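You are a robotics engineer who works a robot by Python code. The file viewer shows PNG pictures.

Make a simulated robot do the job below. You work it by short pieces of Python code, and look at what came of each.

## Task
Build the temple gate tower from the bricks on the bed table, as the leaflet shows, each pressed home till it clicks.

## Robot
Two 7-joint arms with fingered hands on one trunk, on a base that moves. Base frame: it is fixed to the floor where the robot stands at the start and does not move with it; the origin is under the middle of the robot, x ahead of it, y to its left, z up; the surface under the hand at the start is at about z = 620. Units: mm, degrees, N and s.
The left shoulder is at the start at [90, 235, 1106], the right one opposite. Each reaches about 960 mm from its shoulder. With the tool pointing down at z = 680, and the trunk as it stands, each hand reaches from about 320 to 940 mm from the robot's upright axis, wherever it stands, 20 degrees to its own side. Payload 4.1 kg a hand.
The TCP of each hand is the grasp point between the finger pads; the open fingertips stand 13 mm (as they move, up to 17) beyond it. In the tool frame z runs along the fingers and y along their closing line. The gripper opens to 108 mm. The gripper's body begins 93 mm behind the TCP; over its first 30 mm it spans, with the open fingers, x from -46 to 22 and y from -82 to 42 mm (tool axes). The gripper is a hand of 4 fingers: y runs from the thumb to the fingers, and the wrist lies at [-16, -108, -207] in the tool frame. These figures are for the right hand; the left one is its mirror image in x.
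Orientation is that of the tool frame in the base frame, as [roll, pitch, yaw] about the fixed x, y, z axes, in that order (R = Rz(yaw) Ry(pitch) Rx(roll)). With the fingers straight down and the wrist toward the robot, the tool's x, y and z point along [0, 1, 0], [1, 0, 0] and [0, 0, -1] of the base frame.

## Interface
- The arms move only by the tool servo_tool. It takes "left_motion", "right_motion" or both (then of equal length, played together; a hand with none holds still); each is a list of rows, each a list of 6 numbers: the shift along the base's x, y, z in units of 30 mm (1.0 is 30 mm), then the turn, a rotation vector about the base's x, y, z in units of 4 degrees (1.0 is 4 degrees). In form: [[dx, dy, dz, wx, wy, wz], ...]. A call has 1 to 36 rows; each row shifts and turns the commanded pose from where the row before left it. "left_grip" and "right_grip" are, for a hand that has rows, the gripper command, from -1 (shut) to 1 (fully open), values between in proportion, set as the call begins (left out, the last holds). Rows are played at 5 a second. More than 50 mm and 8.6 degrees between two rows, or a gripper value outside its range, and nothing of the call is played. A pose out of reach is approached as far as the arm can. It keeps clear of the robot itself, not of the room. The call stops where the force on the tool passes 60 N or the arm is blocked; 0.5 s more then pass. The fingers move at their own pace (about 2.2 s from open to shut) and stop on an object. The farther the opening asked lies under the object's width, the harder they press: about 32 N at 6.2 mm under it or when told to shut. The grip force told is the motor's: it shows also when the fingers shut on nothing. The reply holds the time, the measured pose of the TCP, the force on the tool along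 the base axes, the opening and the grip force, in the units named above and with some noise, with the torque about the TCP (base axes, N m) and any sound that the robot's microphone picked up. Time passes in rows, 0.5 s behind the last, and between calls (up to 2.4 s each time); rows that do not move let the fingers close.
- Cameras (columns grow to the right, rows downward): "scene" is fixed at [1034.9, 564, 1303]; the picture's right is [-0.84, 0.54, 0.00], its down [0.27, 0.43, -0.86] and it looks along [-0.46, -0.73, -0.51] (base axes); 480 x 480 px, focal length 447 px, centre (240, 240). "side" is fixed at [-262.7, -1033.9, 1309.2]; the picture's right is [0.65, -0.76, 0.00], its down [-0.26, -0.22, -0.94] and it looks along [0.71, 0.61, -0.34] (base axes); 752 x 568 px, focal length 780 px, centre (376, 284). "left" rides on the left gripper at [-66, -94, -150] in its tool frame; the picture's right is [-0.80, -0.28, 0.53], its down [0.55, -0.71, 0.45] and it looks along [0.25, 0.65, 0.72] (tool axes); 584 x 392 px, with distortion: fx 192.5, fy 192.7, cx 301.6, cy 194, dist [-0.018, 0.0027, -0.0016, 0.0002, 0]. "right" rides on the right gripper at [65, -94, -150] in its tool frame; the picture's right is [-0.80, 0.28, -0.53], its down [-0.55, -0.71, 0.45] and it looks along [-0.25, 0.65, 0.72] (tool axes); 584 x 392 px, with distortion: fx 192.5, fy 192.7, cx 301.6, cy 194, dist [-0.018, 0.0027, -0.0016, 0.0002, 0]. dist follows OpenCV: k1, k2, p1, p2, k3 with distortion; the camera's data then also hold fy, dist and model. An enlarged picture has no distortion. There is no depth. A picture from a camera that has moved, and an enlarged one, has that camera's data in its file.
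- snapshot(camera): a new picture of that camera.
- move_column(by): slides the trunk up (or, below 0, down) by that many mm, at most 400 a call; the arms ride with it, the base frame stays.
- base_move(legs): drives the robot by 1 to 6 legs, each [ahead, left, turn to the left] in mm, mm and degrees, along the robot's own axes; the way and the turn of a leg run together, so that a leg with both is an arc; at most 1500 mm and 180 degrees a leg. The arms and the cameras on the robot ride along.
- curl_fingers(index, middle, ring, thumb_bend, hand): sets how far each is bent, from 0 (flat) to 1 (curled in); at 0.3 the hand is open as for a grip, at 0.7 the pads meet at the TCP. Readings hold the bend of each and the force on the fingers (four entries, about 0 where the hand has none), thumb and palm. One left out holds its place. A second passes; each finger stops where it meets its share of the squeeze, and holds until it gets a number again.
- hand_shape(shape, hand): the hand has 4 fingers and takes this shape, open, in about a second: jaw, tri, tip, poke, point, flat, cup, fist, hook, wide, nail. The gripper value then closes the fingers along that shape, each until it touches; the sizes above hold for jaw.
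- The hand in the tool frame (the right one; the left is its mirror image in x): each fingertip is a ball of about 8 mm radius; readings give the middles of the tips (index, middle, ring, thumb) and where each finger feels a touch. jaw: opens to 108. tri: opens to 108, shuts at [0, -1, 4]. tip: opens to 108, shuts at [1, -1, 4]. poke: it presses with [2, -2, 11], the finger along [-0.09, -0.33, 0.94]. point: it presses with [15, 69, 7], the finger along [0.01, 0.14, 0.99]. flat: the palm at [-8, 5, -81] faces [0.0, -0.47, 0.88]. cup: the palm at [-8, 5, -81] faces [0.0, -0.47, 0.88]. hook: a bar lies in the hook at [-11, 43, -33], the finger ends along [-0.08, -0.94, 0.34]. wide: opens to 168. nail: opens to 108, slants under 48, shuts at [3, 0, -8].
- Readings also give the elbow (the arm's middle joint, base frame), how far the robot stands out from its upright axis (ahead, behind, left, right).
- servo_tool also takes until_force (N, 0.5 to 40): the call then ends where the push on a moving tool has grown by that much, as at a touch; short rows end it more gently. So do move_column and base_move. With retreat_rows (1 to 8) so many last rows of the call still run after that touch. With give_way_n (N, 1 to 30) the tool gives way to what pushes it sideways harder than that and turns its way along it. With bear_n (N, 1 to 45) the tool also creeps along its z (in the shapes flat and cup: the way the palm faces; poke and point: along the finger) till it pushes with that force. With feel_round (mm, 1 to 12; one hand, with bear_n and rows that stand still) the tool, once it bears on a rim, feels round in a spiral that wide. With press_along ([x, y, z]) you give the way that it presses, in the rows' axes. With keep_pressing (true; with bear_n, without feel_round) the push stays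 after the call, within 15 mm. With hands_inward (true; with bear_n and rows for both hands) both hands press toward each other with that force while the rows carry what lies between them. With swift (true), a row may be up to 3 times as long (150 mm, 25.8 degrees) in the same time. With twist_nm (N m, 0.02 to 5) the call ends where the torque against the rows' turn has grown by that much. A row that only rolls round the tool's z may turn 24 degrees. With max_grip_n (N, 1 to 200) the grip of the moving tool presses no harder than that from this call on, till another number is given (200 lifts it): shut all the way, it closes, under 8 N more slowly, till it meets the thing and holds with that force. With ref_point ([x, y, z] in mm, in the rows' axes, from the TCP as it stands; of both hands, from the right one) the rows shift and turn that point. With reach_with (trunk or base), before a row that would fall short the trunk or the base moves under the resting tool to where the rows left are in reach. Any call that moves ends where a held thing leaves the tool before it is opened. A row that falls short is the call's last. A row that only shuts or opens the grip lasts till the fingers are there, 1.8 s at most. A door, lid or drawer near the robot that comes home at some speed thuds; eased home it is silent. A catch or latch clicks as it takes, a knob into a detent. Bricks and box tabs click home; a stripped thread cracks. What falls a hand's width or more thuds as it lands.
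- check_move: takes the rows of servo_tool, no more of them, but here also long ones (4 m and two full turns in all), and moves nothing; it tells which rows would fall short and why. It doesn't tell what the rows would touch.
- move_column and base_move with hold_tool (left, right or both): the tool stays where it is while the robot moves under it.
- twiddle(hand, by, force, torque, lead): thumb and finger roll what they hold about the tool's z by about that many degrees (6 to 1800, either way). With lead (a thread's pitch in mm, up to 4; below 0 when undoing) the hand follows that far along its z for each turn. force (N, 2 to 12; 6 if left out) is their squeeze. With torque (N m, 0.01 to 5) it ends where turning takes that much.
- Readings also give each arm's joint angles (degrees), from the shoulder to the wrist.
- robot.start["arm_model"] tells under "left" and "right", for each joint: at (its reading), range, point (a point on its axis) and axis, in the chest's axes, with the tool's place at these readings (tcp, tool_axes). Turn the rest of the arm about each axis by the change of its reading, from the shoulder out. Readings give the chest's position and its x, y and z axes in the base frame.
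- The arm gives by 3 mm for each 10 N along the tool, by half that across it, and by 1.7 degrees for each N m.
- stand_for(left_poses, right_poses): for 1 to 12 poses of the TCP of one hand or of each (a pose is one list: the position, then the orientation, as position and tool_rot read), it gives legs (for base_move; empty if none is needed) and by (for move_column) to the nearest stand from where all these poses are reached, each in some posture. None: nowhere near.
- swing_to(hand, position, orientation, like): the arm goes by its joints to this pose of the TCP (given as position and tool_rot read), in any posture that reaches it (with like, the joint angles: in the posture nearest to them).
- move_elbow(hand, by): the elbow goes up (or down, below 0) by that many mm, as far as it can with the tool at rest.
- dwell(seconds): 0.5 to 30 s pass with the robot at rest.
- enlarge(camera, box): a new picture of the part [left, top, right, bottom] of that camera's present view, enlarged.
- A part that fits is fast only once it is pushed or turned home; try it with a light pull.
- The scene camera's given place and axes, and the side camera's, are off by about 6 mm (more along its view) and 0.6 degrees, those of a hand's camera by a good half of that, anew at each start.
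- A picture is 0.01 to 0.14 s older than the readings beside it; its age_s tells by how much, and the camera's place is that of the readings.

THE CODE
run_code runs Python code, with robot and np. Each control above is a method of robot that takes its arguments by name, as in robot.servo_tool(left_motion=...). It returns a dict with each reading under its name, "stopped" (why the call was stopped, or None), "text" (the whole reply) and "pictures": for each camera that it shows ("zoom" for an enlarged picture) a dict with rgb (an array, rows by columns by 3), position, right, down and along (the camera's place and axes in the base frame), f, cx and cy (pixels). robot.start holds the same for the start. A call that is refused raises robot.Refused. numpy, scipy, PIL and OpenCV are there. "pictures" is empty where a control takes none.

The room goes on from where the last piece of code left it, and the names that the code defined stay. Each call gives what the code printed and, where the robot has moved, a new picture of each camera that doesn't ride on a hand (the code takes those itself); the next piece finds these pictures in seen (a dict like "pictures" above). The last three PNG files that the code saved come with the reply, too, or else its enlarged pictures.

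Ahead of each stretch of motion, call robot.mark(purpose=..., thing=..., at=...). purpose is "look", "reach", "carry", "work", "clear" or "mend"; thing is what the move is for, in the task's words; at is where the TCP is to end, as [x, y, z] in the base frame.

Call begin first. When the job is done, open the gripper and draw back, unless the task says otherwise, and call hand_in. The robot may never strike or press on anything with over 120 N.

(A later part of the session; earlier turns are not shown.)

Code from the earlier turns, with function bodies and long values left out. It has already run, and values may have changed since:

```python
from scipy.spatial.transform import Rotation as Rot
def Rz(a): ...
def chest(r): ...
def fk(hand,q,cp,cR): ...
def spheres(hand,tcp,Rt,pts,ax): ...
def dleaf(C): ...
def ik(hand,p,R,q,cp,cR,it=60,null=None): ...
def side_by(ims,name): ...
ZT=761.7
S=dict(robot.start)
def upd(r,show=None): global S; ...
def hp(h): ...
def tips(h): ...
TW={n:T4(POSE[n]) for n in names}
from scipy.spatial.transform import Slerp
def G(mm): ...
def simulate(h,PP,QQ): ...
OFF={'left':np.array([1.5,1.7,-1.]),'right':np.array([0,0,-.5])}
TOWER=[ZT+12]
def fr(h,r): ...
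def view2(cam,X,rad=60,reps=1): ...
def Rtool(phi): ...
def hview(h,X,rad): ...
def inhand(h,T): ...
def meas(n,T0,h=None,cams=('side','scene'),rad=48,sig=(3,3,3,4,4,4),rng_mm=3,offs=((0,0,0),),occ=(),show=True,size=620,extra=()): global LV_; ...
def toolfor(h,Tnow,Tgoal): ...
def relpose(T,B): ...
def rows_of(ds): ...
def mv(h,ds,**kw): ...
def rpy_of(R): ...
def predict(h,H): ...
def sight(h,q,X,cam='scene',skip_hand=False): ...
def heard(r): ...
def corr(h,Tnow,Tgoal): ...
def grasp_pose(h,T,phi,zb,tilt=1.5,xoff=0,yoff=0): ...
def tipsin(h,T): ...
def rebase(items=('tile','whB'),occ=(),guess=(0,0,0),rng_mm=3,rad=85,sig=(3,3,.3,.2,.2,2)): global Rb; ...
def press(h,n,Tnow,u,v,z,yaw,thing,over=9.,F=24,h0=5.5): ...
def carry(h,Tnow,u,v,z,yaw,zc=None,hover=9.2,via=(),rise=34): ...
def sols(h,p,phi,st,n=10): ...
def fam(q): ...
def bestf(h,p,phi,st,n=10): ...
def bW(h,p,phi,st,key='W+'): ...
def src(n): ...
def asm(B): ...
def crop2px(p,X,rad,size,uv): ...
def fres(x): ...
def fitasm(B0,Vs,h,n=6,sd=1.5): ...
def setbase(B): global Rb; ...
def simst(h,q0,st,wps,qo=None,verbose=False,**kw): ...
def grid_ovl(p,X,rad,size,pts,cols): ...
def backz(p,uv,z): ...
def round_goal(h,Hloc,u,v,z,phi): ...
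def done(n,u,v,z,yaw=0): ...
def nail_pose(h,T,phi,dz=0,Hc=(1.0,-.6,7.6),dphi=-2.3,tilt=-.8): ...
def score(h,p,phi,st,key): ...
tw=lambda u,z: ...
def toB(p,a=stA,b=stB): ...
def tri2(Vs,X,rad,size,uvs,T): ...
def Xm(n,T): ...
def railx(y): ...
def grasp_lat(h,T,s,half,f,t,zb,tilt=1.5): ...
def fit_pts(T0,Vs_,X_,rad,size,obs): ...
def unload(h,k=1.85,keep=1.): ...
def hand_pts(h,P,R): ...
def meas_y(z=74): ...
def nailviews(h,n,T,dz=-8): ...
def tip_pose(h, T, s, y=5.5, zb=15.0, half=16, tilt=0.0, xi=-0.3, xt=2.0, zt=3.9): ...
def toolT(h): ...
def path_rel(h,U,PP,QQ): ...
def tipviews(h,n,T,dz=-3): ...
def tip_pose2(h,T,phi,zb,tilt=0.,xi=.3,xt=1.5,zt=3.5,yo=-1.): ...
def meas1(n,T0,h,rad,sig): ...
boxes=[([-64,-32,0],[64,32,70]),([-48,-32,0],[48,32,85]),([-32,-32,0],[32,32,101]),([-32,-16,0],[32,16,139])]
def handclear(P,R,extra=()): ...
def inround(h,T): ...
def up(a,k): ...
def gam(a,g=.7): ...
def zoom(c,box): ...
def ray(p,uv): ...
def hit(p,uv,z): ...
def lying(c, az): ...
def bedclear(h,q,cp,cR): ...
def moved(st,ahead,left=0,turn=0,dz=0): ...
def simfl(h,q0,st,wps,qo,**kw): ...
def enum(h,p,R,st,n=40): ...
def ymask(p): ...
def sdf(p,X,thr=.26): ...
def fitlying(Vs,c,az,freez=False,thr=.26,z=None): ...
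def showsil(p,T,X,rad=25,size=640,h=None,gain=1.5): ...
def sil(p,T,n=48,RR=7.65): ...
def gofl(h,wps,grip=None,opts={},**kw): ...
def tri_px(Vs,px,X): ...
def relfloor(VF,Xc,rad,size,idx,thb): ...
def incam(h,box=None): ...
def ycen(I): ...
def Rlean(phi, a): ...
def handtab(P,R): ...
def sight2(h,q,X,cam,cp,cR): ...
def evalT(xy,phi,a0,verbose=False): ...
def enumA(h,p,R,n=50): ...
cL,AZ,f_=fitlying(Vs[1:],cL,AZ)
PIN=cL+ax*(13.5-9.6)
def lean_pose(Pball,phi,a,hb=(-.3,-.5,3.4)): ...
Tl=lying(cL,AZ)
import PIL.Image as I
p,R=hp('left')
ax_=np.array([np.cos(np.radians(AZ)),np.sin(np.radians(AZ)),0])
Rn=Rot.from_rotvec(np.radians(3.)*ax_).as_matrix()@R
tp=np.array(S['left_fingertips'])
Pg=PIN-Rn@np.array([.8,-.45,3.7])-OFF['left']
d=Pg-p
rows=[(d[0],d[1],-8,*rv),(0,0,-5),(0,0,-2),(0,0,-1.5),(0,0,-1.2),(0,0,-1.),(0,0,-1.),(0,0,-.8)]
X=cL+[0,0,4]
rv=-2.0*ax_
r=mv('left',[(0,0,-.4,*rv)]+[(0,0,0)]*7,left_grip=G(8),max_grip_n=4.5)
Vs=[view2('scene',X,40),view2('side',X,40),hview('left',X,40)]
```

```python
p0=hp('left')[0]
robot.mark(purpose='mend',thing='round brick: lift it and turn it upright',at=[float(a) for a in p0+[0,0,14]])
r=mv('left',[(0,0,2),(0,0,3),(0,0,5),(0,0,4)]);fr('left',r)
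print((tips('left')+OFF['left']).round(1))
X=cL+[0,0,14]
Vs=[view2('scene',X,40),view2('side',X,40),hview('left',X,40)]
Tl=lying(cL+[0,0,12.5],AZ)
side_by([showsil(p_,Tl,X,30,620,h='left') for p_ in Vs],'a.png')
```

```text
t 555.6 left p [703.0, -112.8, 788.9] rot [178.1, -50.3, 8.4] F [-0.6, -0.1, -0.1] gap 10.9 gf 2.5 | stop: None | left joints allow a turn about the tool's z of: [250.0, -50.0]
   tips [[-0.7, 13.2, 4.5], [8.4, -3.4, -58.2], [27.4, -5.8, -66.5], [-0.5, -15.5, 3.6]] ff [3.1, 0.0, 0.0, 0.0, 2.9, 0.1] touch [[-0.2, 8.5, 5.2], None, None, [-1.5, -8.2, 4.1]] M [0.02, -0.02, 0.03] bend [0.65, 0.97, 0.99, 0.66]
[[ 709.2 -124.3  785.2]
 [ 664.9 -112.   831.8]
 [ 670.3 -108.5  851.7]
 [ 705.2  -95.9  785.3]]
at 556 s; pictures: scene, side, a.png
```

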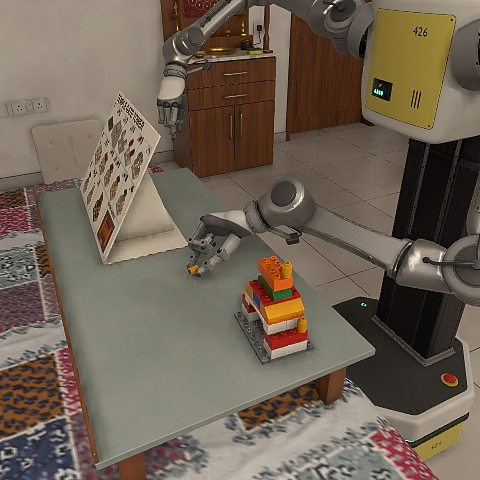

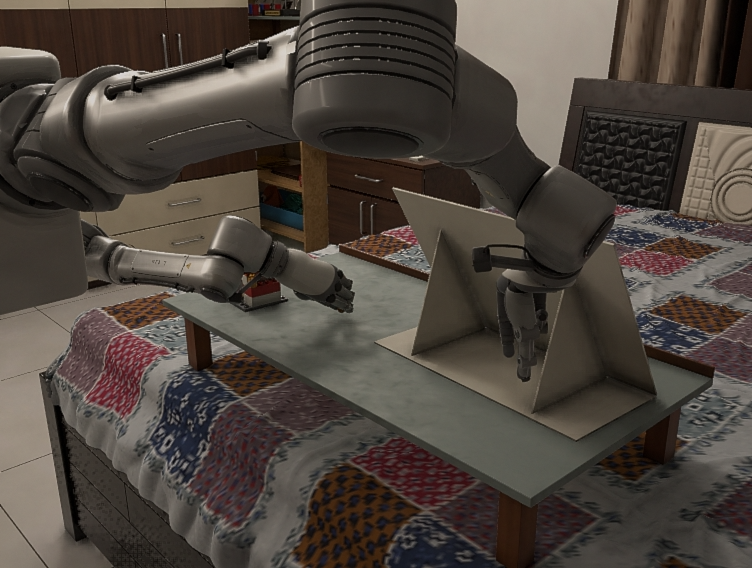

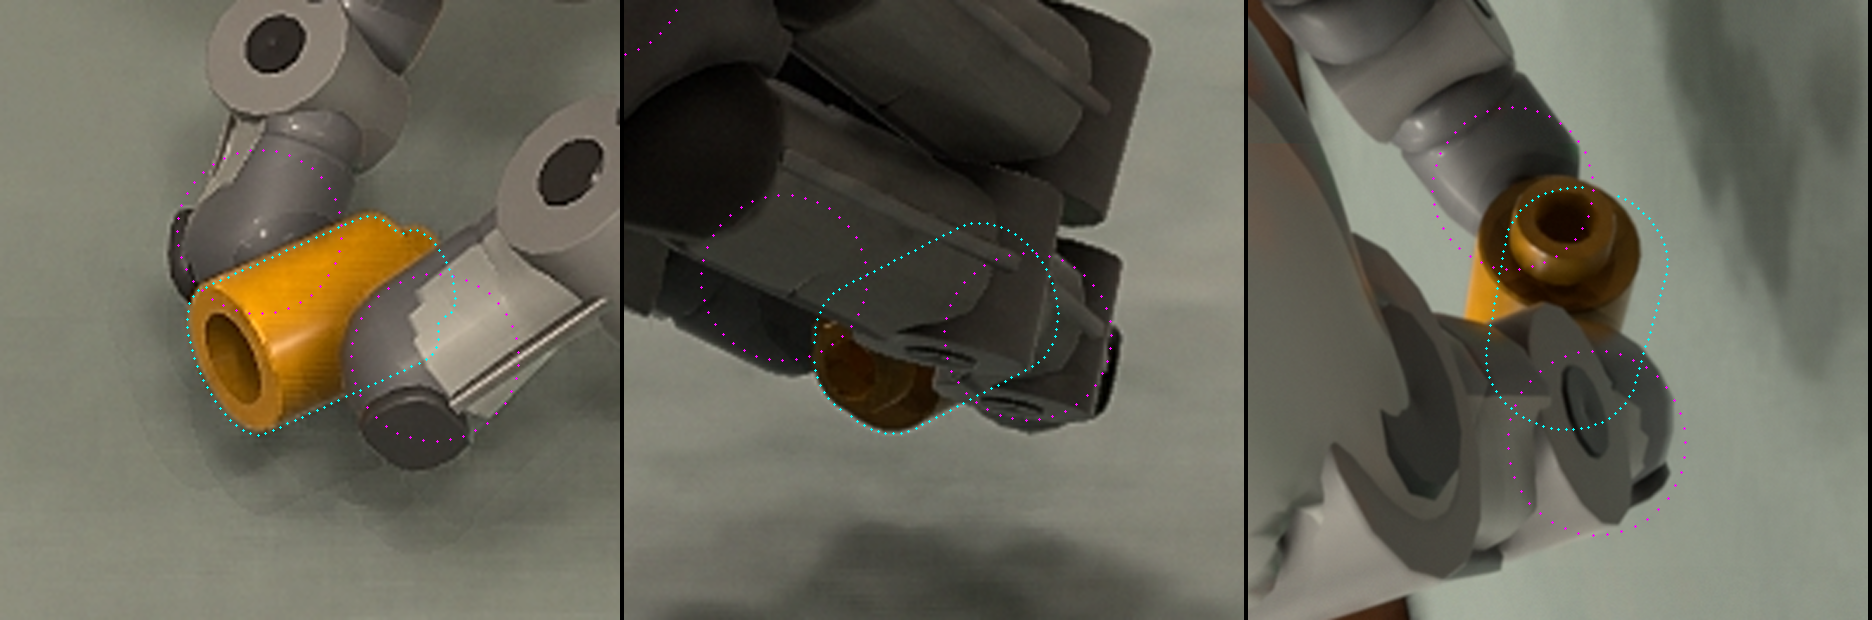

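```python
Ur=meas('r2',lying(cL+[0,0,12.5],AZ),'left',rad=30,sig=(2,2,2,4,4,4),show=True)
print(Ur[:3,2],Ur[:3,3]+Ur[:3,2]*9.6)
```

```text
   r2 at [ 719.98 -109.58  782.61] rpy [ 174.7  -90.  -168.1] inl 0.61 n 81
   tips in part [[2.6, -13.4, 12.4], [49.3, 3.9, 54.9], [2.7, 15.3, 13.2]]
[-0.99 -0.11 -0.  ] [ 710.45 -110.68  782.6 ]
at 556 s; pictures: a.png
```

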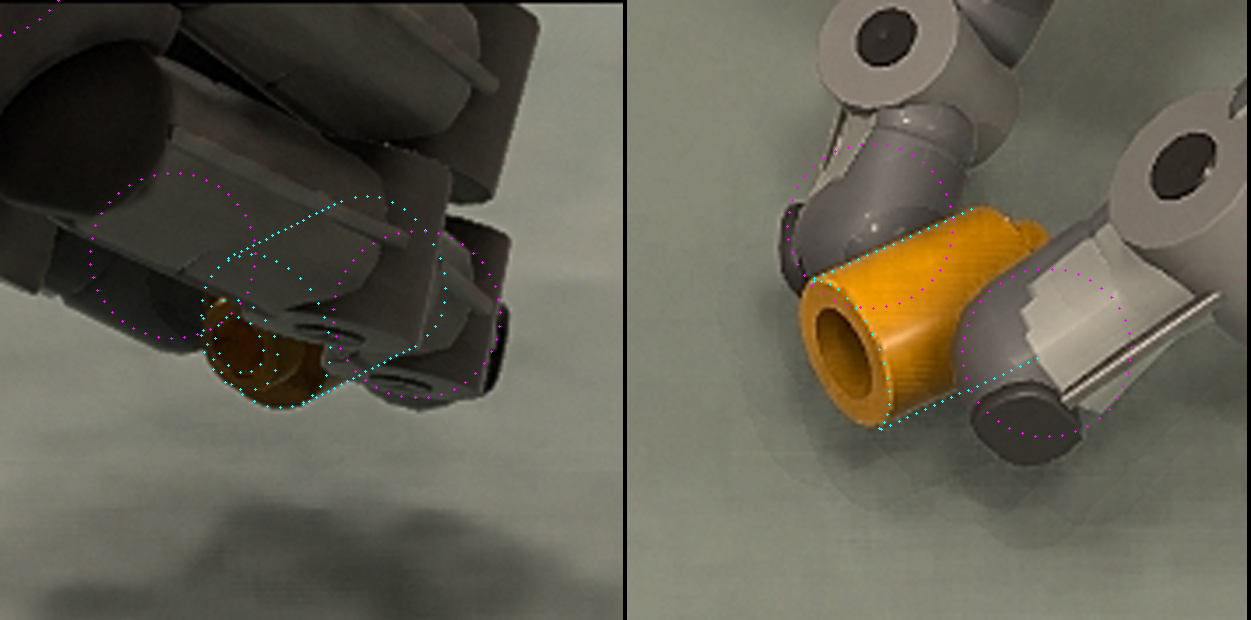

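```python
p,R=hp('left');a_=Ur[:3,2].copy();C0=Ur[:3,3]+a_*12.8
k_=np.cross(a_,[0,0,1.]);ang=np.degrees(np.arctan2(np.linalg.norm(k_),a_[2]));k_/=np.linalg.norm(k_);print(C0,ang,k_)
def turnpath(dphi=0,shift=(0,0,0),n=18):
    PP=[];QQ=[]
    t=np.linspace(0,1,n+1);s=t-np.sin(2*np.pi*t)/(2*np.pi)*.55
    for s_ in s:
        D=Rz(dphi*s_)@Rot.from_rotvec(np.radians(ang*s_)*k_).as_matrix()
        PP.append(C0+np.array(shift)*s_+D@(p+OFF['left']-C0)-OFF['left']);QQ.append(D@R)
    return np.array(PP),np.array(QQ)
for dphi,sh in [(0,(0,0,0)),(15,(0,0,0)),(31,(0,0,0)),(31,(-30,0,0)),(31,(-50,20,0)),(15,(-50,20,0))]:
    PP,QQ=turnpath(dphi,sh)
    rows=np.hstack([np.diff(PP,axis=0)/30,np.degrees((Rot.from_matrix(QQ[1:])*Rot.from_matrix(QQ[:-1]).inv()).as_rotvec())/4])
    print(dphi,sh,simulate('left',PP,QQ),'hand-tower',min(handclear(a,b).min() for a,b in zip(PP,QQ)),'tab',[round(handtab(a,b)) for a,b in list(zip(PP,QQ))[::3]],'maxrot',np.linalg.norm(rows[:,3:],axis=1).max()*4)
    print('   ',robot.check_move(left_motion=rows.tolist())['text'][:200])
print(S['left_joint angles'],TOWER,boxes)
```

```text
[ 707.27 -111.04  782.6 ] 90.0255771018452 [-0.11  0.99  0.  ]
0 (0, 0, 0) {'clear': 31, 'margin': 30, 'ok': True, 'other': 369, 'q': array([ 63.,  19., -49.,  41., 111., -85., -39.])} hand-tower 80.0 tab [49, 67, 77, 80, 69, 53, 42] maxrot 7.696679422185328
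    every row is in reach
left fingertips at the last pose, as now bent (base frame): [[709.0, -125.0, 783.0], [754.0, -103.0, 825.0], [773.0, -98.0, 820.0], [706.0, -97.0, 784.0]]
15 (0, 0, 0) {'clear': 15, 'margin': 35, 'ok': True, 'other': 370, 'q': array([ 52.,  27., -43.,  64., 102., -73., -19.])} hand-tower 73.0 tab [49, 67, 77, 80, 69, 53, 42] maxrot 7.802627101311305
    every row is in reach
left fingertips at the last pose, as now bent (base frame): [[712.0, -124.0, 783.0], [749.0, -91.0, 825.0], [766.0, -80.0, 820.0], [702.0, -97.0, 784.0]]
31 (0, 0, 0) {'clear': -6, 'margin': 35, 'ok': True, 'other': 371, 'q': array([ 42.,  28., -35.,  80.,  86., -65.,   1.])} hand-tower 47.0 tab [49, 67, 77, 80, 69, 53, 42] maxrot 8.139565825583942
    every row is in reach
left fingertips at the last pose, as now bent (base frame): [[715.0, -121.0, 783.0], [742.0, -79.0, 825.0], [755.0, -65.0, 820.0], [698.0, -98.0, 784.0]]
31 (-30, 0, 0) {'clear': -19, 'margin': 34, 'ok': True, 'other': 371, 'q': array([ 38.,  29., -35.,  88.,  83., -65.,   5.])} hand-tower 29.0 tab [49, 67, 77, 80, 69, 53, 42] maxrot 8.139565825583942
    every row is in reach
left fingertips at the last pose, as now bent (base frame): [[685.0, -121.0, 783.0], [712.0, -79.0, 825.0], [726.0, -65.0, 820.0], [669.0, -98.0, 784.0]]
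31 (-50, 20, 0) {'clear': -36, 'margin': 34, 'ok': True, 'other': 371, 'q': array([ 34.,  33., -34.,  94.,  83., -64.,   7.])} hand-tower 7.0 tab [49, 67, 77, 80, 69, 53, 42] maxrot 8.139565825583942
    every row is in reach
left fingertips at the last pose, as now bent (base frame): [[665.0, -101.0, 783.0], [692.0, -59.0, 825.0], [706.0, -45.0, 820.0], [649.0, -78.0, 784.0]]
15 (-50, 20, 0) {'clear': 0, 'margin': 33, 'ok': True, 'other': 371, 'q': array([ 45.,  33., -43.,  81., 100., -70., -11.])} hand-tower 31.0 tab [49, 67, 77, 80, 69, 53, 42] maxrot 7.802627101311305
    every row is in reach
left fingertips at the last pose, as now bent (base frame): [[662.0, -104.0, 783.0], [700.0, -71.0, 825.0], [717.0, -61.0, 820.0], [653.0, -77.0, 784.0]]
[30.0, 31.4, -60.5, 108.5, -4.5, -49.1, -7.3] [919.8000000000001] [([-64, -32, 0], [64, 32, 70]), ([-48, -32, 0], [48, 32, 85]), ([-32, -32, 0], [32, 32, 101]), ([-32, -16, 0], [32, 16, 139])]
at 556 s; pictures: scene, side
```

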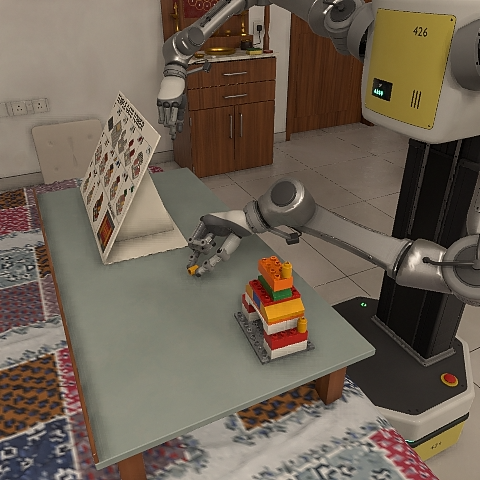

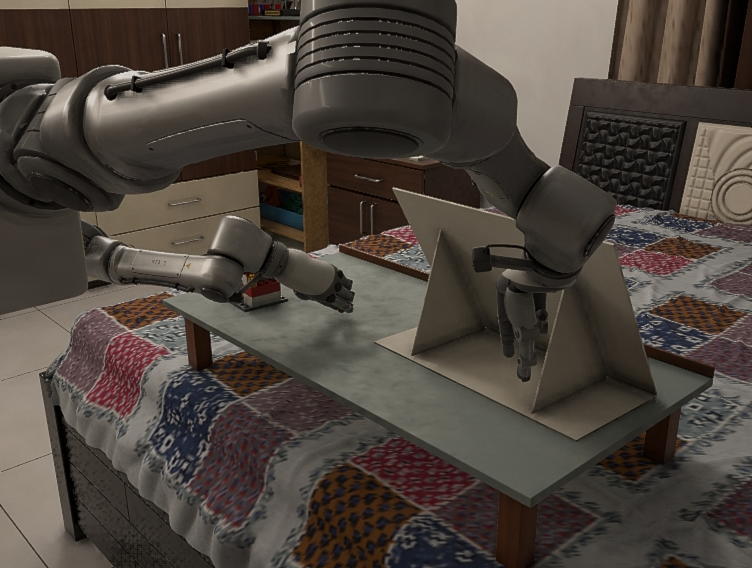

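```python
def clear3(hand,q,cp,cR):
    C,r=spheres(hand,*fk(hand,q,cp,cR));d=dleaf(C)-r
    Xp=C@Rz(-6.7);lo=np.array([520,-605,600]);hi=np.array([985,305,ZT+25])
    d2=(np.linalg.norm(Xp-np.clip(Xp,lo,hi),axis=1)-r)[:22]
    L=(C-TW['base'][:3,3])@TW['base'][:3,:3];d3=(np.linalg.norm(L-np.clip(L,[-64,-32,0],[64,32,TOWER[0]-ZT]),axis=1)-r)[:22]
    L_=L[:22];d4=np.min([np.linalg.norm(L_-np.clip(L_,a,b),axis=1)-r[:22] for a,b in boxes+[([16,0,0],[32,16,158])]],axis=0)
    return round(d.min()),round(d2.min()),round(d3.min()),int(d3.argmin()),round(d4.min())
cp,cR=chest(S)
for dphi,sh in [(0,(0,0,0)),(-6,(0,0,0)),(0,(0,-15,0))]:
    PP,QQ=turnpath(dphi,sh);q=np.array(S['left_joint angles']);o=[]
    for a,b in zip(PP,QQ):
        q,ok=ik('left',a,b,q,cp,cR);o.append(clear3('left',q,cp,cR))
    print(dphi,sh,o[::2],q.round())
print(S['left_elbow'] if 'left_elbow' in S else [k for k in S if 'elbow' in k])
```

```text
0 (0, 0, 0) [(130, 56, 56, 19, 85), (126, 71, 47, 19, 86), (119, 92, 37, 19, 78), (112, 109, 32, 19, 70), (102, 119, 33, 19, 67), (96, 119, 34, 19, 58), (94, 108, 48, 13, 52), (95, 93, 45, 14, 48), (95, 80, 40, 14, 46), (96, 70, 40, 13, 50)] [ 63.  19. -49.  41. 111. -85. -39.]
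-6 (0, 0, 0) [(130, 56, 56, 19, 85), (126, 71, 46, 19, 86), (120, 93, 35, 19, 76), (112, 109, 30, 19, 68), (103, 119, 32, 19, 66), (95, 119, 37, 19, 61), (92, 108, 54, 15, 58), (90, 93, 50, 14, 56), (90, 80, 49, 14, 61), (90, 70, 46, 13, 74)] [ 68.   9. -30.  21.  91. -96. -52.]
0 (0, -15, 0) [(130, 56, 56, 19, 85), (125, 71, 48, 19, 87), (118, 92, 39, 19, 79), (108, 109, 35, 19, 73), (97, 119, 34, 16, 67), (88, 119, 38, 19, 59), (84, 108, 47, 13, 52), (82, 93, 44, 14, 48), (82, 80, 40, 14, 50), (82, 70, 40, 13, 57)] [ 64.  17. -49.  39. 110. -85. -40.]
[398.1, 285.0, 895.8]
at 556 s; pictures: none, as the robot has not moved
```

```python
PP,QQ=turnpath(0,(0,0,0))
rows=np.hstack([np.diff(PP,axis=0)/30,np.degrees((Rot.from_matrix(QQ[1:])*Rot.from_matrix(QQ[:-1]).inv()).as_rotvec())/4])
robot.mark(purpose='mend',thing='round brick: turn it upright in the pinch',at=[float(a) for a in PP[-1]])
q=np.array(S['left_joint angles']);qs=[]
for a,b in zip(PP,QQ):
    q,ok=ik('left',a,b,q,cp,cR);qs.append(q)
r=upd(robot.servo_tool(left_motion=rows[:10].tolist()),'left');fr('left',r)
print('q',S['left_joint angles'],'pred',qs[10].round(),'elbow',S['left_elbow'])
cp,cR=chest(S);q=np.array(S['left_joint angles']);o=[]
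for a,b in zip(PP[10:],QQ[10:]):
    q,ok=ik('left',a,b,q,cp,cR);o.append(clear3('left',q,cp,cR))
print(o)
if min(x[4] for x in o)>35 and not r['stopped'] and S['left_finger_gap']>8:
    r=upd(robot.servo_tool(left_motion=rows[10:].tolist()),'left');fr('left',r)
    cp,cR=chest(S);print('q',S['left_joint angles'],'elbow',S['left_elbow'],clear3('left',np.array(S['left_joint angles']),cp,cR))
    T0=np.eye(4);T0[:3,3]=C0-[0,0,12.8]
    Uu=meas('r2',T0,'left',rad=30,sig=(3,3,3,6,6,.1),show=True)
```

```text
t 558.1 left p [707.6, -111.4, 789.0] rot [179.8, 2.5, 7.5] F [-0.3, -0.2, -0.5] gap 10.7 gf 3.1 | stop: None | left joints allow a turn about the tool's z of: [150.0, -140.0]
   tips [[-1.2, 13.7, 5.1], [9.1, -3.5, -60.4], [26.8, -5.8, -67.4], [-0.5, -15.5, 3.6]] ff [4.4, 0.0, 0.1, 0.0, 4.2, 0.0] touch [[-1.0, 6.8, 5.0], None, None, [-0.7, -7.9, 4.1]] M [0.01, 0.0, 0.01] bend [0.65, 0.98, 1.0, 0.66]
q [51.8, 36.1, -56.2, 94.1, 75.7, -58.2, -18.2] pred [ 53.  36. -58.  93.  77. -57. -19.] elbow [499.9, 268.9, 1008.6]
[(96, 119, 34, 19, 57), (95, 114, 41, 19, 53), (94, 108, 45, 13, 49), (94, 100, 45, 13, 47), (95, 93, 43, 14, 46), (95, 86, 40, 14, 44), (95, 80, 39, 14, 44), (96, 75, 38, 14, 46), (96, 70, 39, 13, 49)]
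t 560.6 left p [711.3, -111.5, 786.8] rot [-179.2, 39.7, 8.2] F [0.1, 0.2, -0.6] gap 9.4 gf 2.9 | stop: None | left joints allow a turn about the tool's z of: [0.0, -150.0]
   tips [[-1.2, 13.7, 5.1], [9.2, -3.0, -58.1], [26.4, -5.9, -66.6], [0.2, -14.5, 3.8]] ff [3.0, 0.0, 0.0, 0.0, 3.0, 0.0] touch [[-0.7, 7.2, 4.6], None, None, [-0.7, -7.9, 4.1]] M [-0.02, -0.01, 0.03] bend [0.65, 0.97, 0.99, 0.66]
q [61.7, 20.2, -47.1, 44.9, 108.4, -85.2, -37.1] elbow [530.4, 146.5, 1027.8] (98, 73, 37, 14, 45)
   r2 at [ 708.83 -110.52  768.46] rpy [-0.2 -1.7  0. ] inl 0.69 n 88
   tips in part [[2.2, -13.8, 14.3], [49.1, 8.6, 55.2], [0.3, 14.4, 14.9]]
at 561 s; pictures: scene, side, a.png
```

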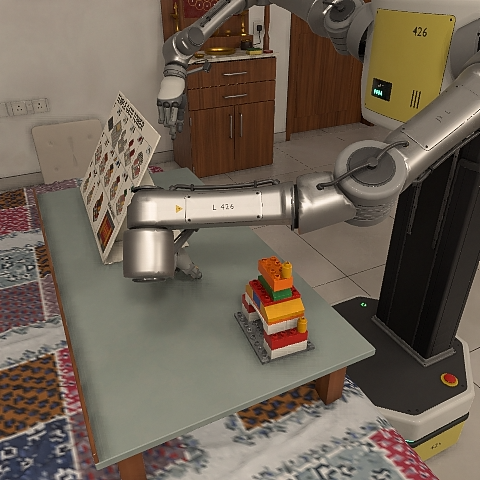

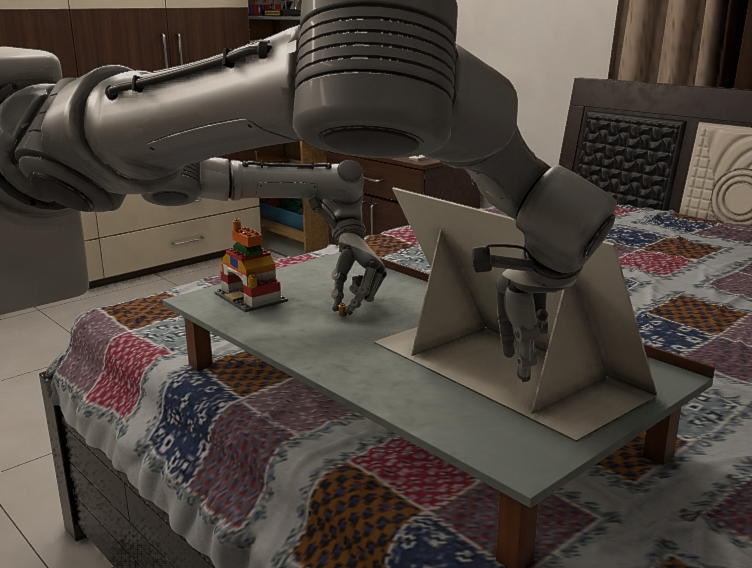

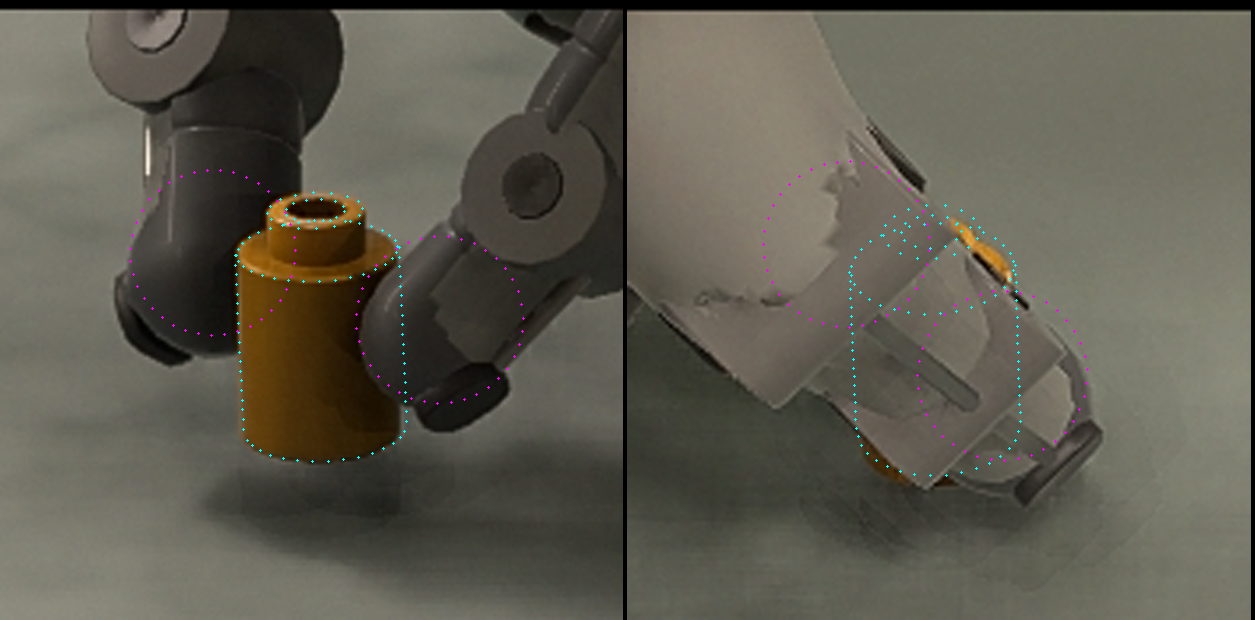

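```python
p0=hp('left')[0]
robot.mark(purpose='mend',thing='round brick: stand it on the table',at=[float(a) for a in p0-[0,0,6.3]])
r=mv('left',[(0,0,-2.5),(0,0,-1.6),(0,0,-1),(0,0,-.8),(0,0,-.7),(0,0,-.6),(0,0,-.6)],until_force=1.5);fr('left',r)
T0=Uu.copy();T0[2,3]=762
Uu2=meas('r2',T0,'left',rad=30,sig=(3,3,1,4,4,.1),show=True)
```

```text
t 562.4 left p [710.4, -112.0, 779.9] rot [-179.2, 39.7, 8.2] F [-0.2, -0.4, 1.5] gap 9.5 gf 3.3 | stop: stopped in row 7 (left hand): the force on the tool changed by as much as was asked; the commanded pose now lies on the row's line, as far along as the tool got | left joints allow a turn about the tool's z of: [0.0, -140.0] stopped in row 7 (left hand): the force on the tool changed by as much as was asked; the commanded pose now lies on the row's line, as far along as the tool got
   tips [[-1.2, 13.7, 5.1], [9.2, -3.0, -58.1], [26.4, -5.9, -66.6], [0.2, -14.5, 3.8]] ff [3.2, 0.0, 0.0, 0.0, 3.2, 0.0] touch [[-0.6, 7.2, 5.0], None, None, [-0.9, -9.3, 3.6]] M [0.02, 0.02, 0.02] bend [0.65, 0.97, 0.99, 0.66]
   r2 at [ 708.85 -109.93  762.07] rpy [ 0.3 -1.1 -0. ] inl 0.70 n 87
   tips in part [[1.1, -14.8, 14.0], [47.7, 8.0, 55.1], [-0.8, 13.4, 14.3]]
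at 562 s; pictures: scene, side, a.png
```

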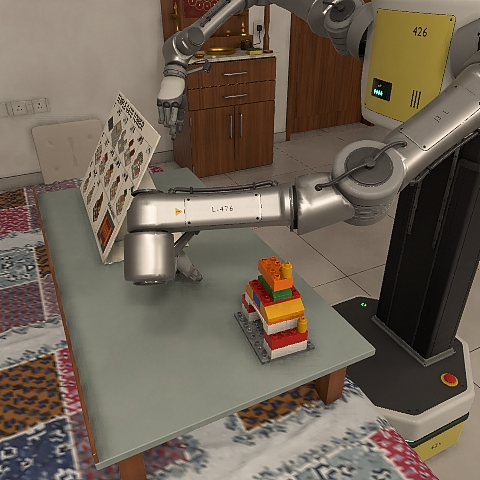

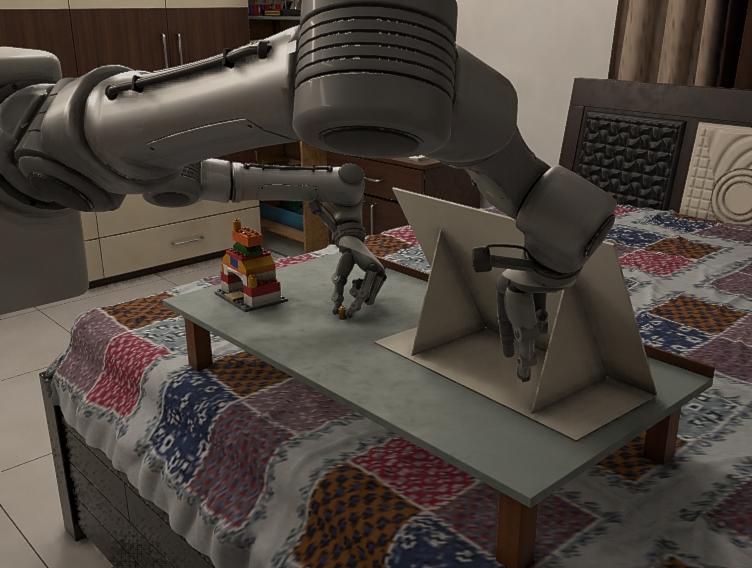

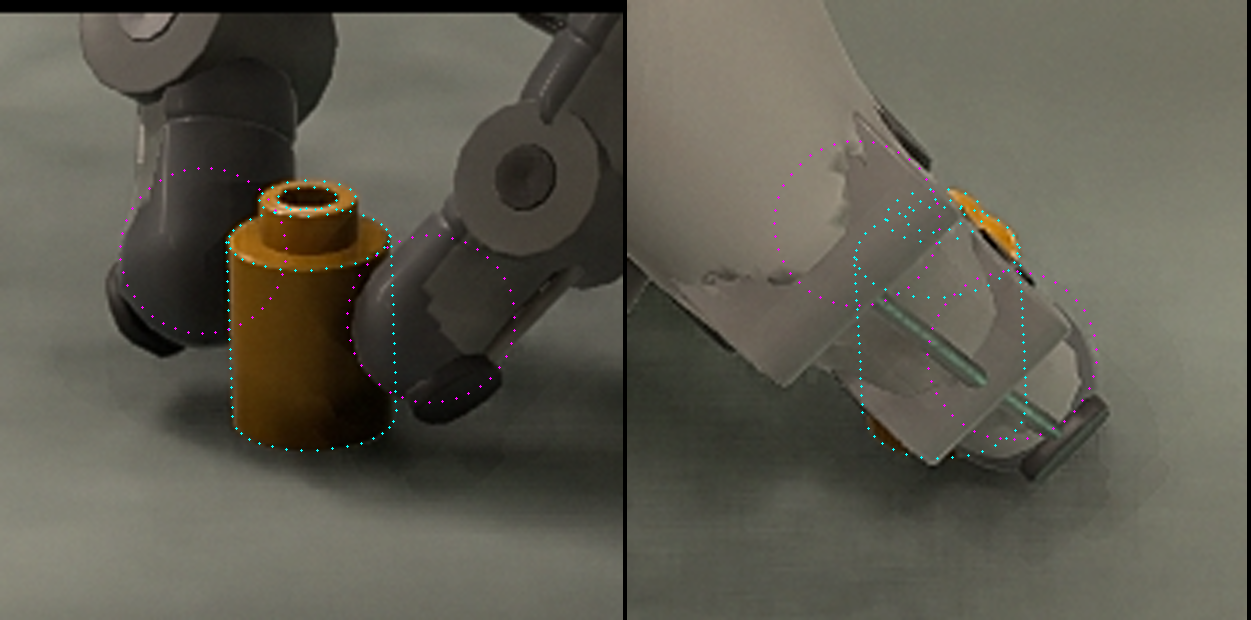

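```python
p0=hp('left')[0]
robot.mark(purpose='mend',thing='round brick: let go to grip it anew from above',at=[float(a) for a in p0])
r=mv('left',[(0,0,.4),(0,0,0),(0,0,0),(0,0,0)],left_grip=G(31));fr('left',r)
T0=np.eye(4);T0[:3,3]=[Uu2[0,3],Uu2[1,3],762]
Uu3=meas('r2',T0,'left',rad=32,sig=(3,3,.5,1,1,.1),show=True)
# swing
Hl=np.array([-.5,0,20.8]);Rg=Rtool(-52);Pg=Uu3[:3,3]-Rg@Hl-OFF['left']
p,R=hp('left');print(p,Pg)
hb=np.array([1.2,-.4,3.7])
def swing(n=9):
    t=np.linspace(0,1,n+1);s=t-np.sin(2*np.pi*t)/(2*np.pi)*.5
    Q=Slerp([0,1],Rot.from_matrix(np.array([R,Rg])))(s).as_matrix()
    b0=p+R@hb;b1=Pg+Rg@hb
    P=np.array([b0+(b1-b0)*s_-q_@hb+[0,0,2*np.sin(np.pi*s_)] for s_,q_ in zip(s,Q)]);return P,Q
PP,QQ=swing()
rows=np.hstack([np.diff(PP,axis=0)/30,np.degrees((Rot.from_matrix(QQ[1:])*Rot.from_matrix(QQ[:-1]).inv()).as_rotvec())/4])
cp,cR=chest(S);q=np.array(S['left_joint angles']);o=[]
for a,b in zip(PP,QQ):
    q,ok=ik('left',a,b,q,cp,cR);o.append(clear3('left',q,cp,cR))
print(o,q.round(),min(handclear(a,b).min() for a,b in zip(PP,QQ)),np.linalg.norm(rows[:,3:],axis=1).max()*4)
tp=np.array(S['left_fingertips'])
print([np.linalg.norm((tp[[0,3]]@b.T+a+OFF['left']-Uu3[:3,3])[:,:2],axis=1).round(1).tolist() for a,b in zip(PP,QQ)])
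print(robot.check_move(left_motion=rows.tolist())['text'])
```

```text
t 564.8 left p [711.5, -112.9, 780.2] rot [-179.2, 39.7, 8.2] F [0.2, -0.2, 0.3] gap 27.5 gf 0.0 | stop: None | left joints allow a turn about the tool's z of: [0.0, -150.0]
   tips [[-0.1, 22.8, 4.9], [9.1, -4.2, -51.5], [27.0, -7.8, -60.5], [1.7, -23.8, 4.3]] ff [0.0, 0.0, 0.0, 0.1, 0.1, 0.0] touch None M [0.01, -0.01, 0.04] bend [0.57, 0.93, 0.95, 0.6]
   r2 at [ 708.71 -109.78  761.96] rpy [0.3 0.  0. ] inl 0.63 n 105
   tips in part [[4.2, -24.7, 13.8], [43.4, 7.5, 51.5], [-0.2, 21.7, 13.4]]
[ 711.5 -112.9  780.2] [ 707.5  -110.77  783.36]
[(96, 64, 34, 13, 48), (97, 70, 32, 14, 41), (98, 78, 34, 14, 38), (100, 88, 37, 15, 39), (101, 99, 40, 14, 44), (103, 108, 29, 19, 50), (104, 113, 25, 19, 55), (105, 115, 27, 16, 59), (106, 115, 27, 16, 61), (106, 115, 29, 16, 63)] [ 49.  37. -64. 103.  43. -56.  29.] 79.0 8.186161098837527
[[25.2, 21.6], [25.0, 21.7], [24.9, 21.9], [24.6, 22.1], [24.2, 22.4], [23.8, 22.8], [23.4, 23.2], [23.1, 23.5], [22.9, 23.7], [22.8, 23.9]]
every row is in reach
left fingertips at the last pose, as now bent (base frame): [[721.0, -128.0, 778.0], [711.0, -101.0, 834.0], [723.0, -87.0, 843.0], [693.0, -89.0, 779.0]]
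at 565 s; pictures: scene, side, a.png
```

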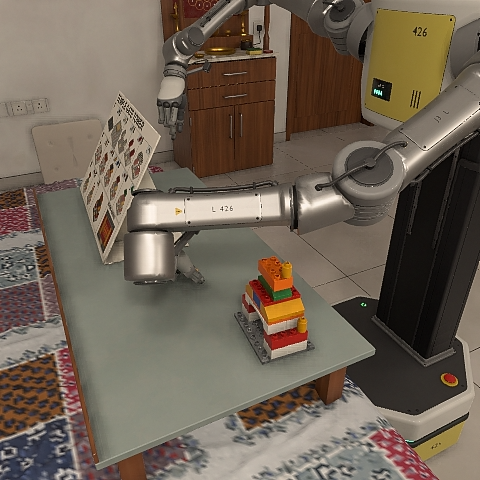

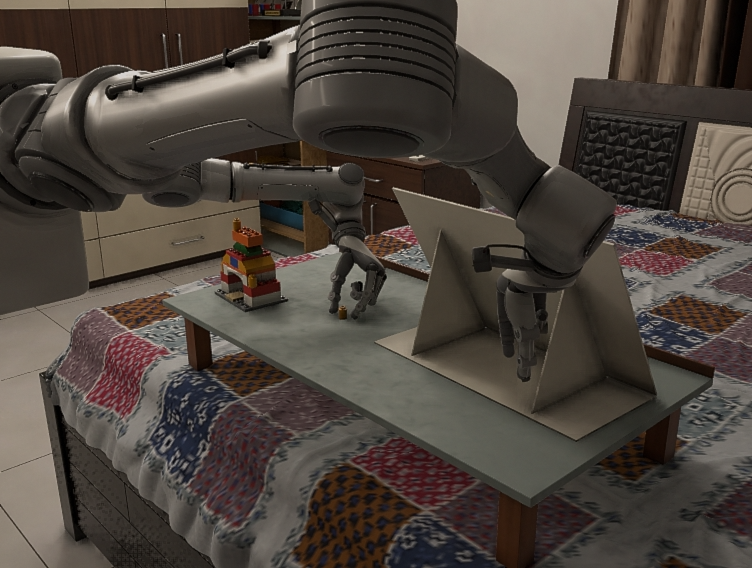

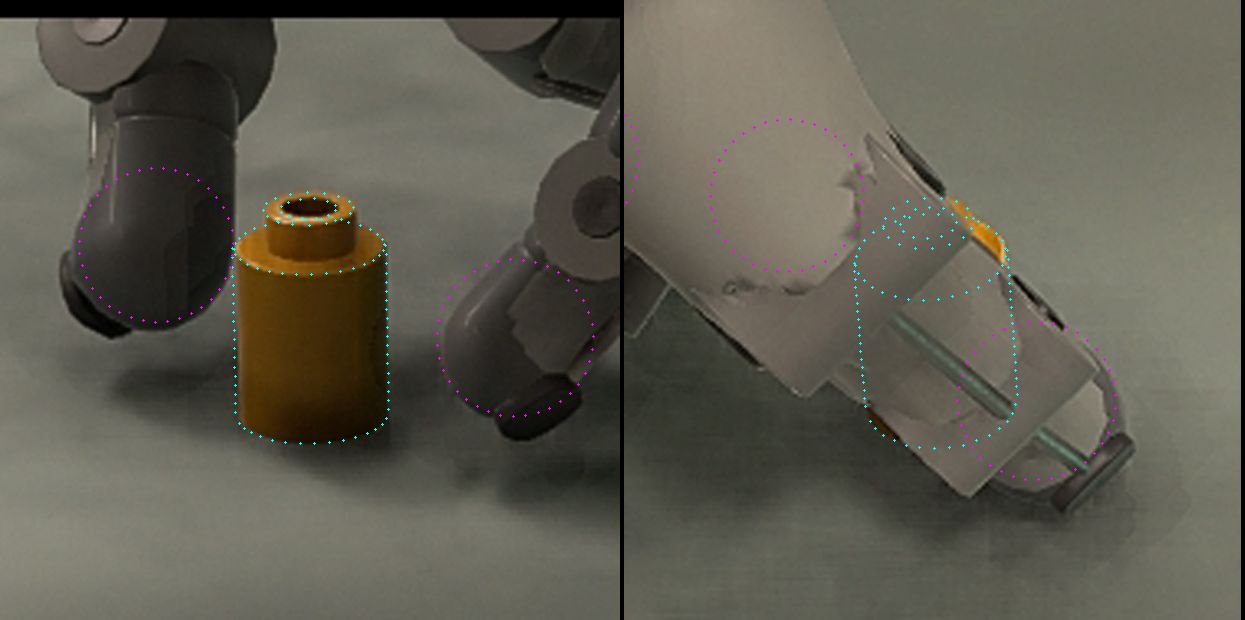

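```python
def swing(n=11):
    t=np.linspace(0,1,n+1);s=t-np.sin(2*np.pi*t)/(2*np.pi)*.5
    Q0=Slerp([0,1],Rot.from_matrix(np.array([R,Rtool(-83)])))(1-(1-s)**1.25).as_matrix()
    Q=np.array([Rz(31*s_**1.6)@q_ for s_,q_ in zip(s,Q0)])
    b0=p+R@hb;b1=Pg+Rg@hb
    P=np.array([b0+(b1-b0)*(1-(1-s_)**2)-q_@hb+[0,0,2.5*np.sin(np.pi*s_)] for s_,q_ in zip(s,Q)]);return P,Q
PP,QQ=swing()
rows=np.hstack([np.diff(PP,axis=0)/30,np.degrees((Rot.from_matrix(QQ[1:])*Rot.from_matrix(QQ[:-1]).inv()).as_rotvec())/4])
q=np.array(S['left_joint angles']);o=[]
for a,b in zip(PP,QQ):
    q,ok=ik('left',a,b,q,cp,cR);o.append(clear3('left',q,cp,cR))
print(o,np.linalg.norm(rows[:,3:],axis=1).max()*4,np.abs(QQ[-1]-Rg).max())
c=robot.check_move(left_motion=rows.tolist())['text'];print(c)
assert c.startswith('every row') and min(x[4] for x in o)>=38
robot.mark(purpose='mend',thing='round brick: grip it anew from above',at=[float(a) for a in Pg])
r=upd(robot.servo_tool(left_motion=rows.tolist()),'left');fr('left',r)
print(Pg-hp('left')[0],S['left_joint angles'])
Uu4=meas('r2',Uu3,'left',rad=32,sig=(3,3,.3,.5,.5,.1),show=True);inround('left',Uu4)
```

```text
[(96, 64, 34, 13, 48), (96, 70, 34, 14, 43), (96, 76, 34, 14, 39), (97, 84, 36, 14, 39), (99, 93, 38, 13, 40), (100, 102, 39, 14, 45), (102, 108, 27, 19, 48), (104, 112, 22, 19, 54), (105, 114, 24, 19, 58), (105, 115, 26, 16, 60), (106, 115, 28, 16, 62), (106, 115, 29, 16, 63)] 7.117561059395351 1.1123883282757542e-16
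every row is in reach
left fingertips at the last pose, as now bent (base frame): [[721.0, -128.0, 778.0], [711.0, -101.0, 834.0], [723.0, -87.0, 843.0], [693.0, -90.0, 779.0]]
t 567.6 left p [705.1, -110.3, 782.9] rot [179.7, 0.3, 37.9] F [-0.7, -0.6, 0.2] gap 27.5 gf 0.0 | stop: None | left joints allow a turn about the tool's z of: [190.0, -110.0]
   tips [[-0.1, 22.8, 4.9], [9.1, -4.2, -51.5], [27.0, -7.8, -60.5], [1.7, -23.8, 4.3]] ff [0.0, 0.0, 0.0, 0.0, 0.0, 0.0] touch None M [-0.01, 0.01, 0.03] bend [0.57, 0.93, 0.95, 0.6]
[ 2.4  -0.47  0.46] [45.1, 35.8, -58.6, 103.7, 41.5, -59.0, 26.1]
   r2 at [ 708.73 -109.94  762.17] rpy [0.3 0.2 0. ] inl 0.49 n 202
   tips in part [[11.8, -17.1, 15.5], [2.4, 10.5, 71.5], [-15.4, 20.8, 15.5]]
   round in tool [ 1.1  1.9 20.1]
at 568 s; pictures: scene, side, a.png
```

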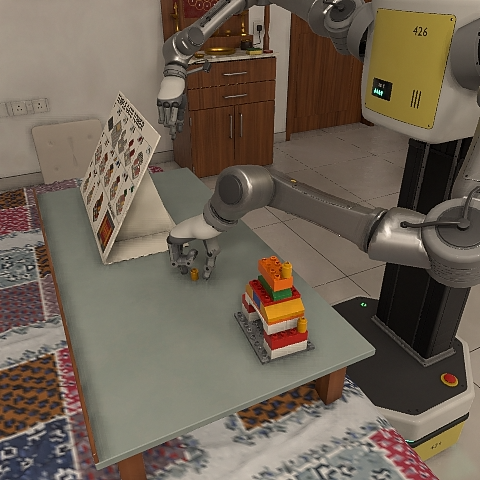

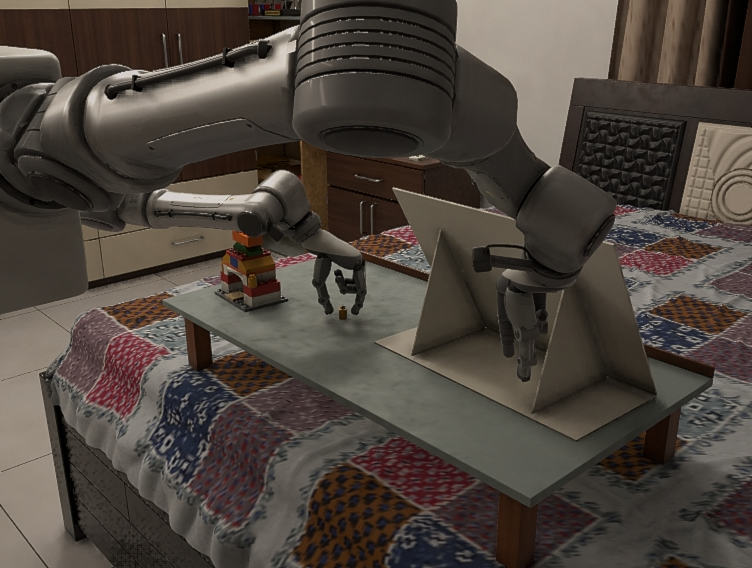

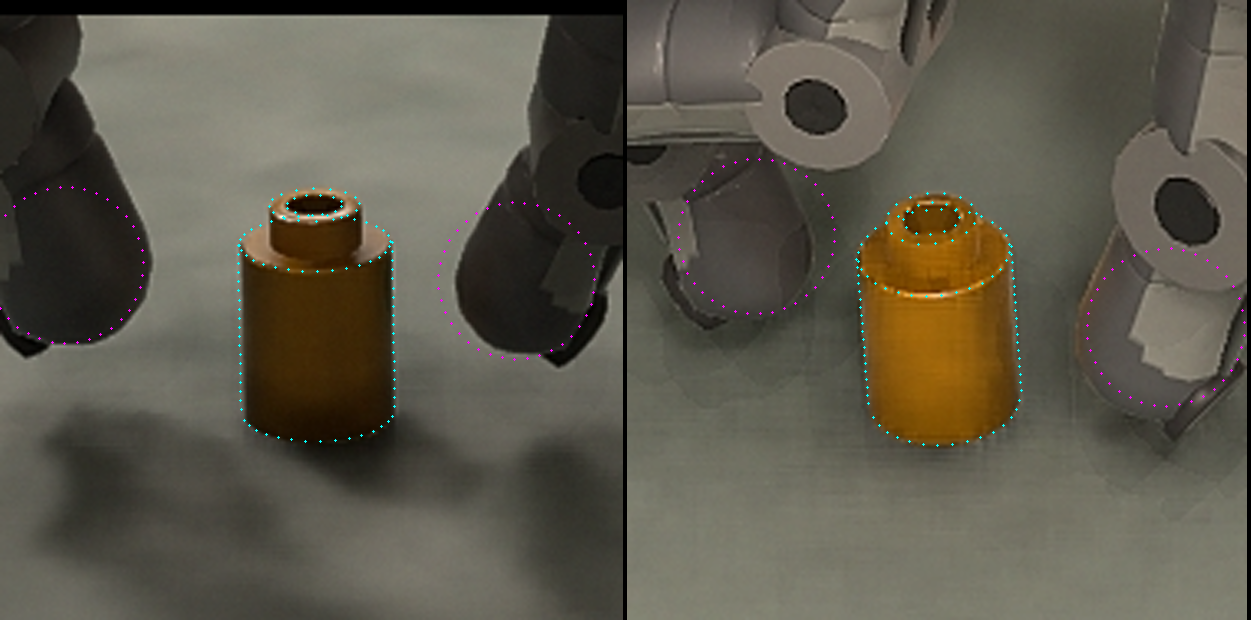

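```python
p,R=hp('left');d=R[:,1]*1.35+R[:,0]*.2+[0,0,.4]
robot.mark(purpose='reach',thing='last round brick',at=[float(a) for a in p+d])
r=mv('left',[tuple(d)]+[(0,0,0)]*6,left_grip=G(8),max_grip_n=6);fr('left',r)
Uu5=meas('r2',Uu4,'left',rad=28,sig=(2,2,.3,2,2,.1),show=True);inround('left',Uu5)
```

```text
t 570.0 left p [707.5, -110.8, 784.5] rot [179.8, 0.3, 38.0] F [0.3, 0.4, 0.0] gap 11.1 gf 6.2 | stop: None | left joints allow a turn about the tool's z of: [190.0, -110.0]
   tips [[-0.4, 12.9, 4.6], [8.7, -2.3, -64.4], [27.7, -5.3, -70.8], [-0.5, -13.5, 2.5]] ff [5.3, 0.1, 0.0, 0.1, 5.2, 0.0] touch [[-1.9, 7.0, 4.0], None, None, [-1.2, -8.0, 3.6]] M [0.04, 0.0, 0.0] bend [0.65, 1.0, 1.0, 0.65]
   r2 at [ 707.18 -110.18  762.85] rpy [-0.3  2.3 -0. ] inl 0.38 n 143
   tips in part [[8.9, -9.9, 16.8], [4.0, 7.8, 85.7], [-7.5, 10.9, 18.3]]
   round in tool [-1.8 -0.7 21.1]
at 570 s; pictures: scene, side, a.png
```

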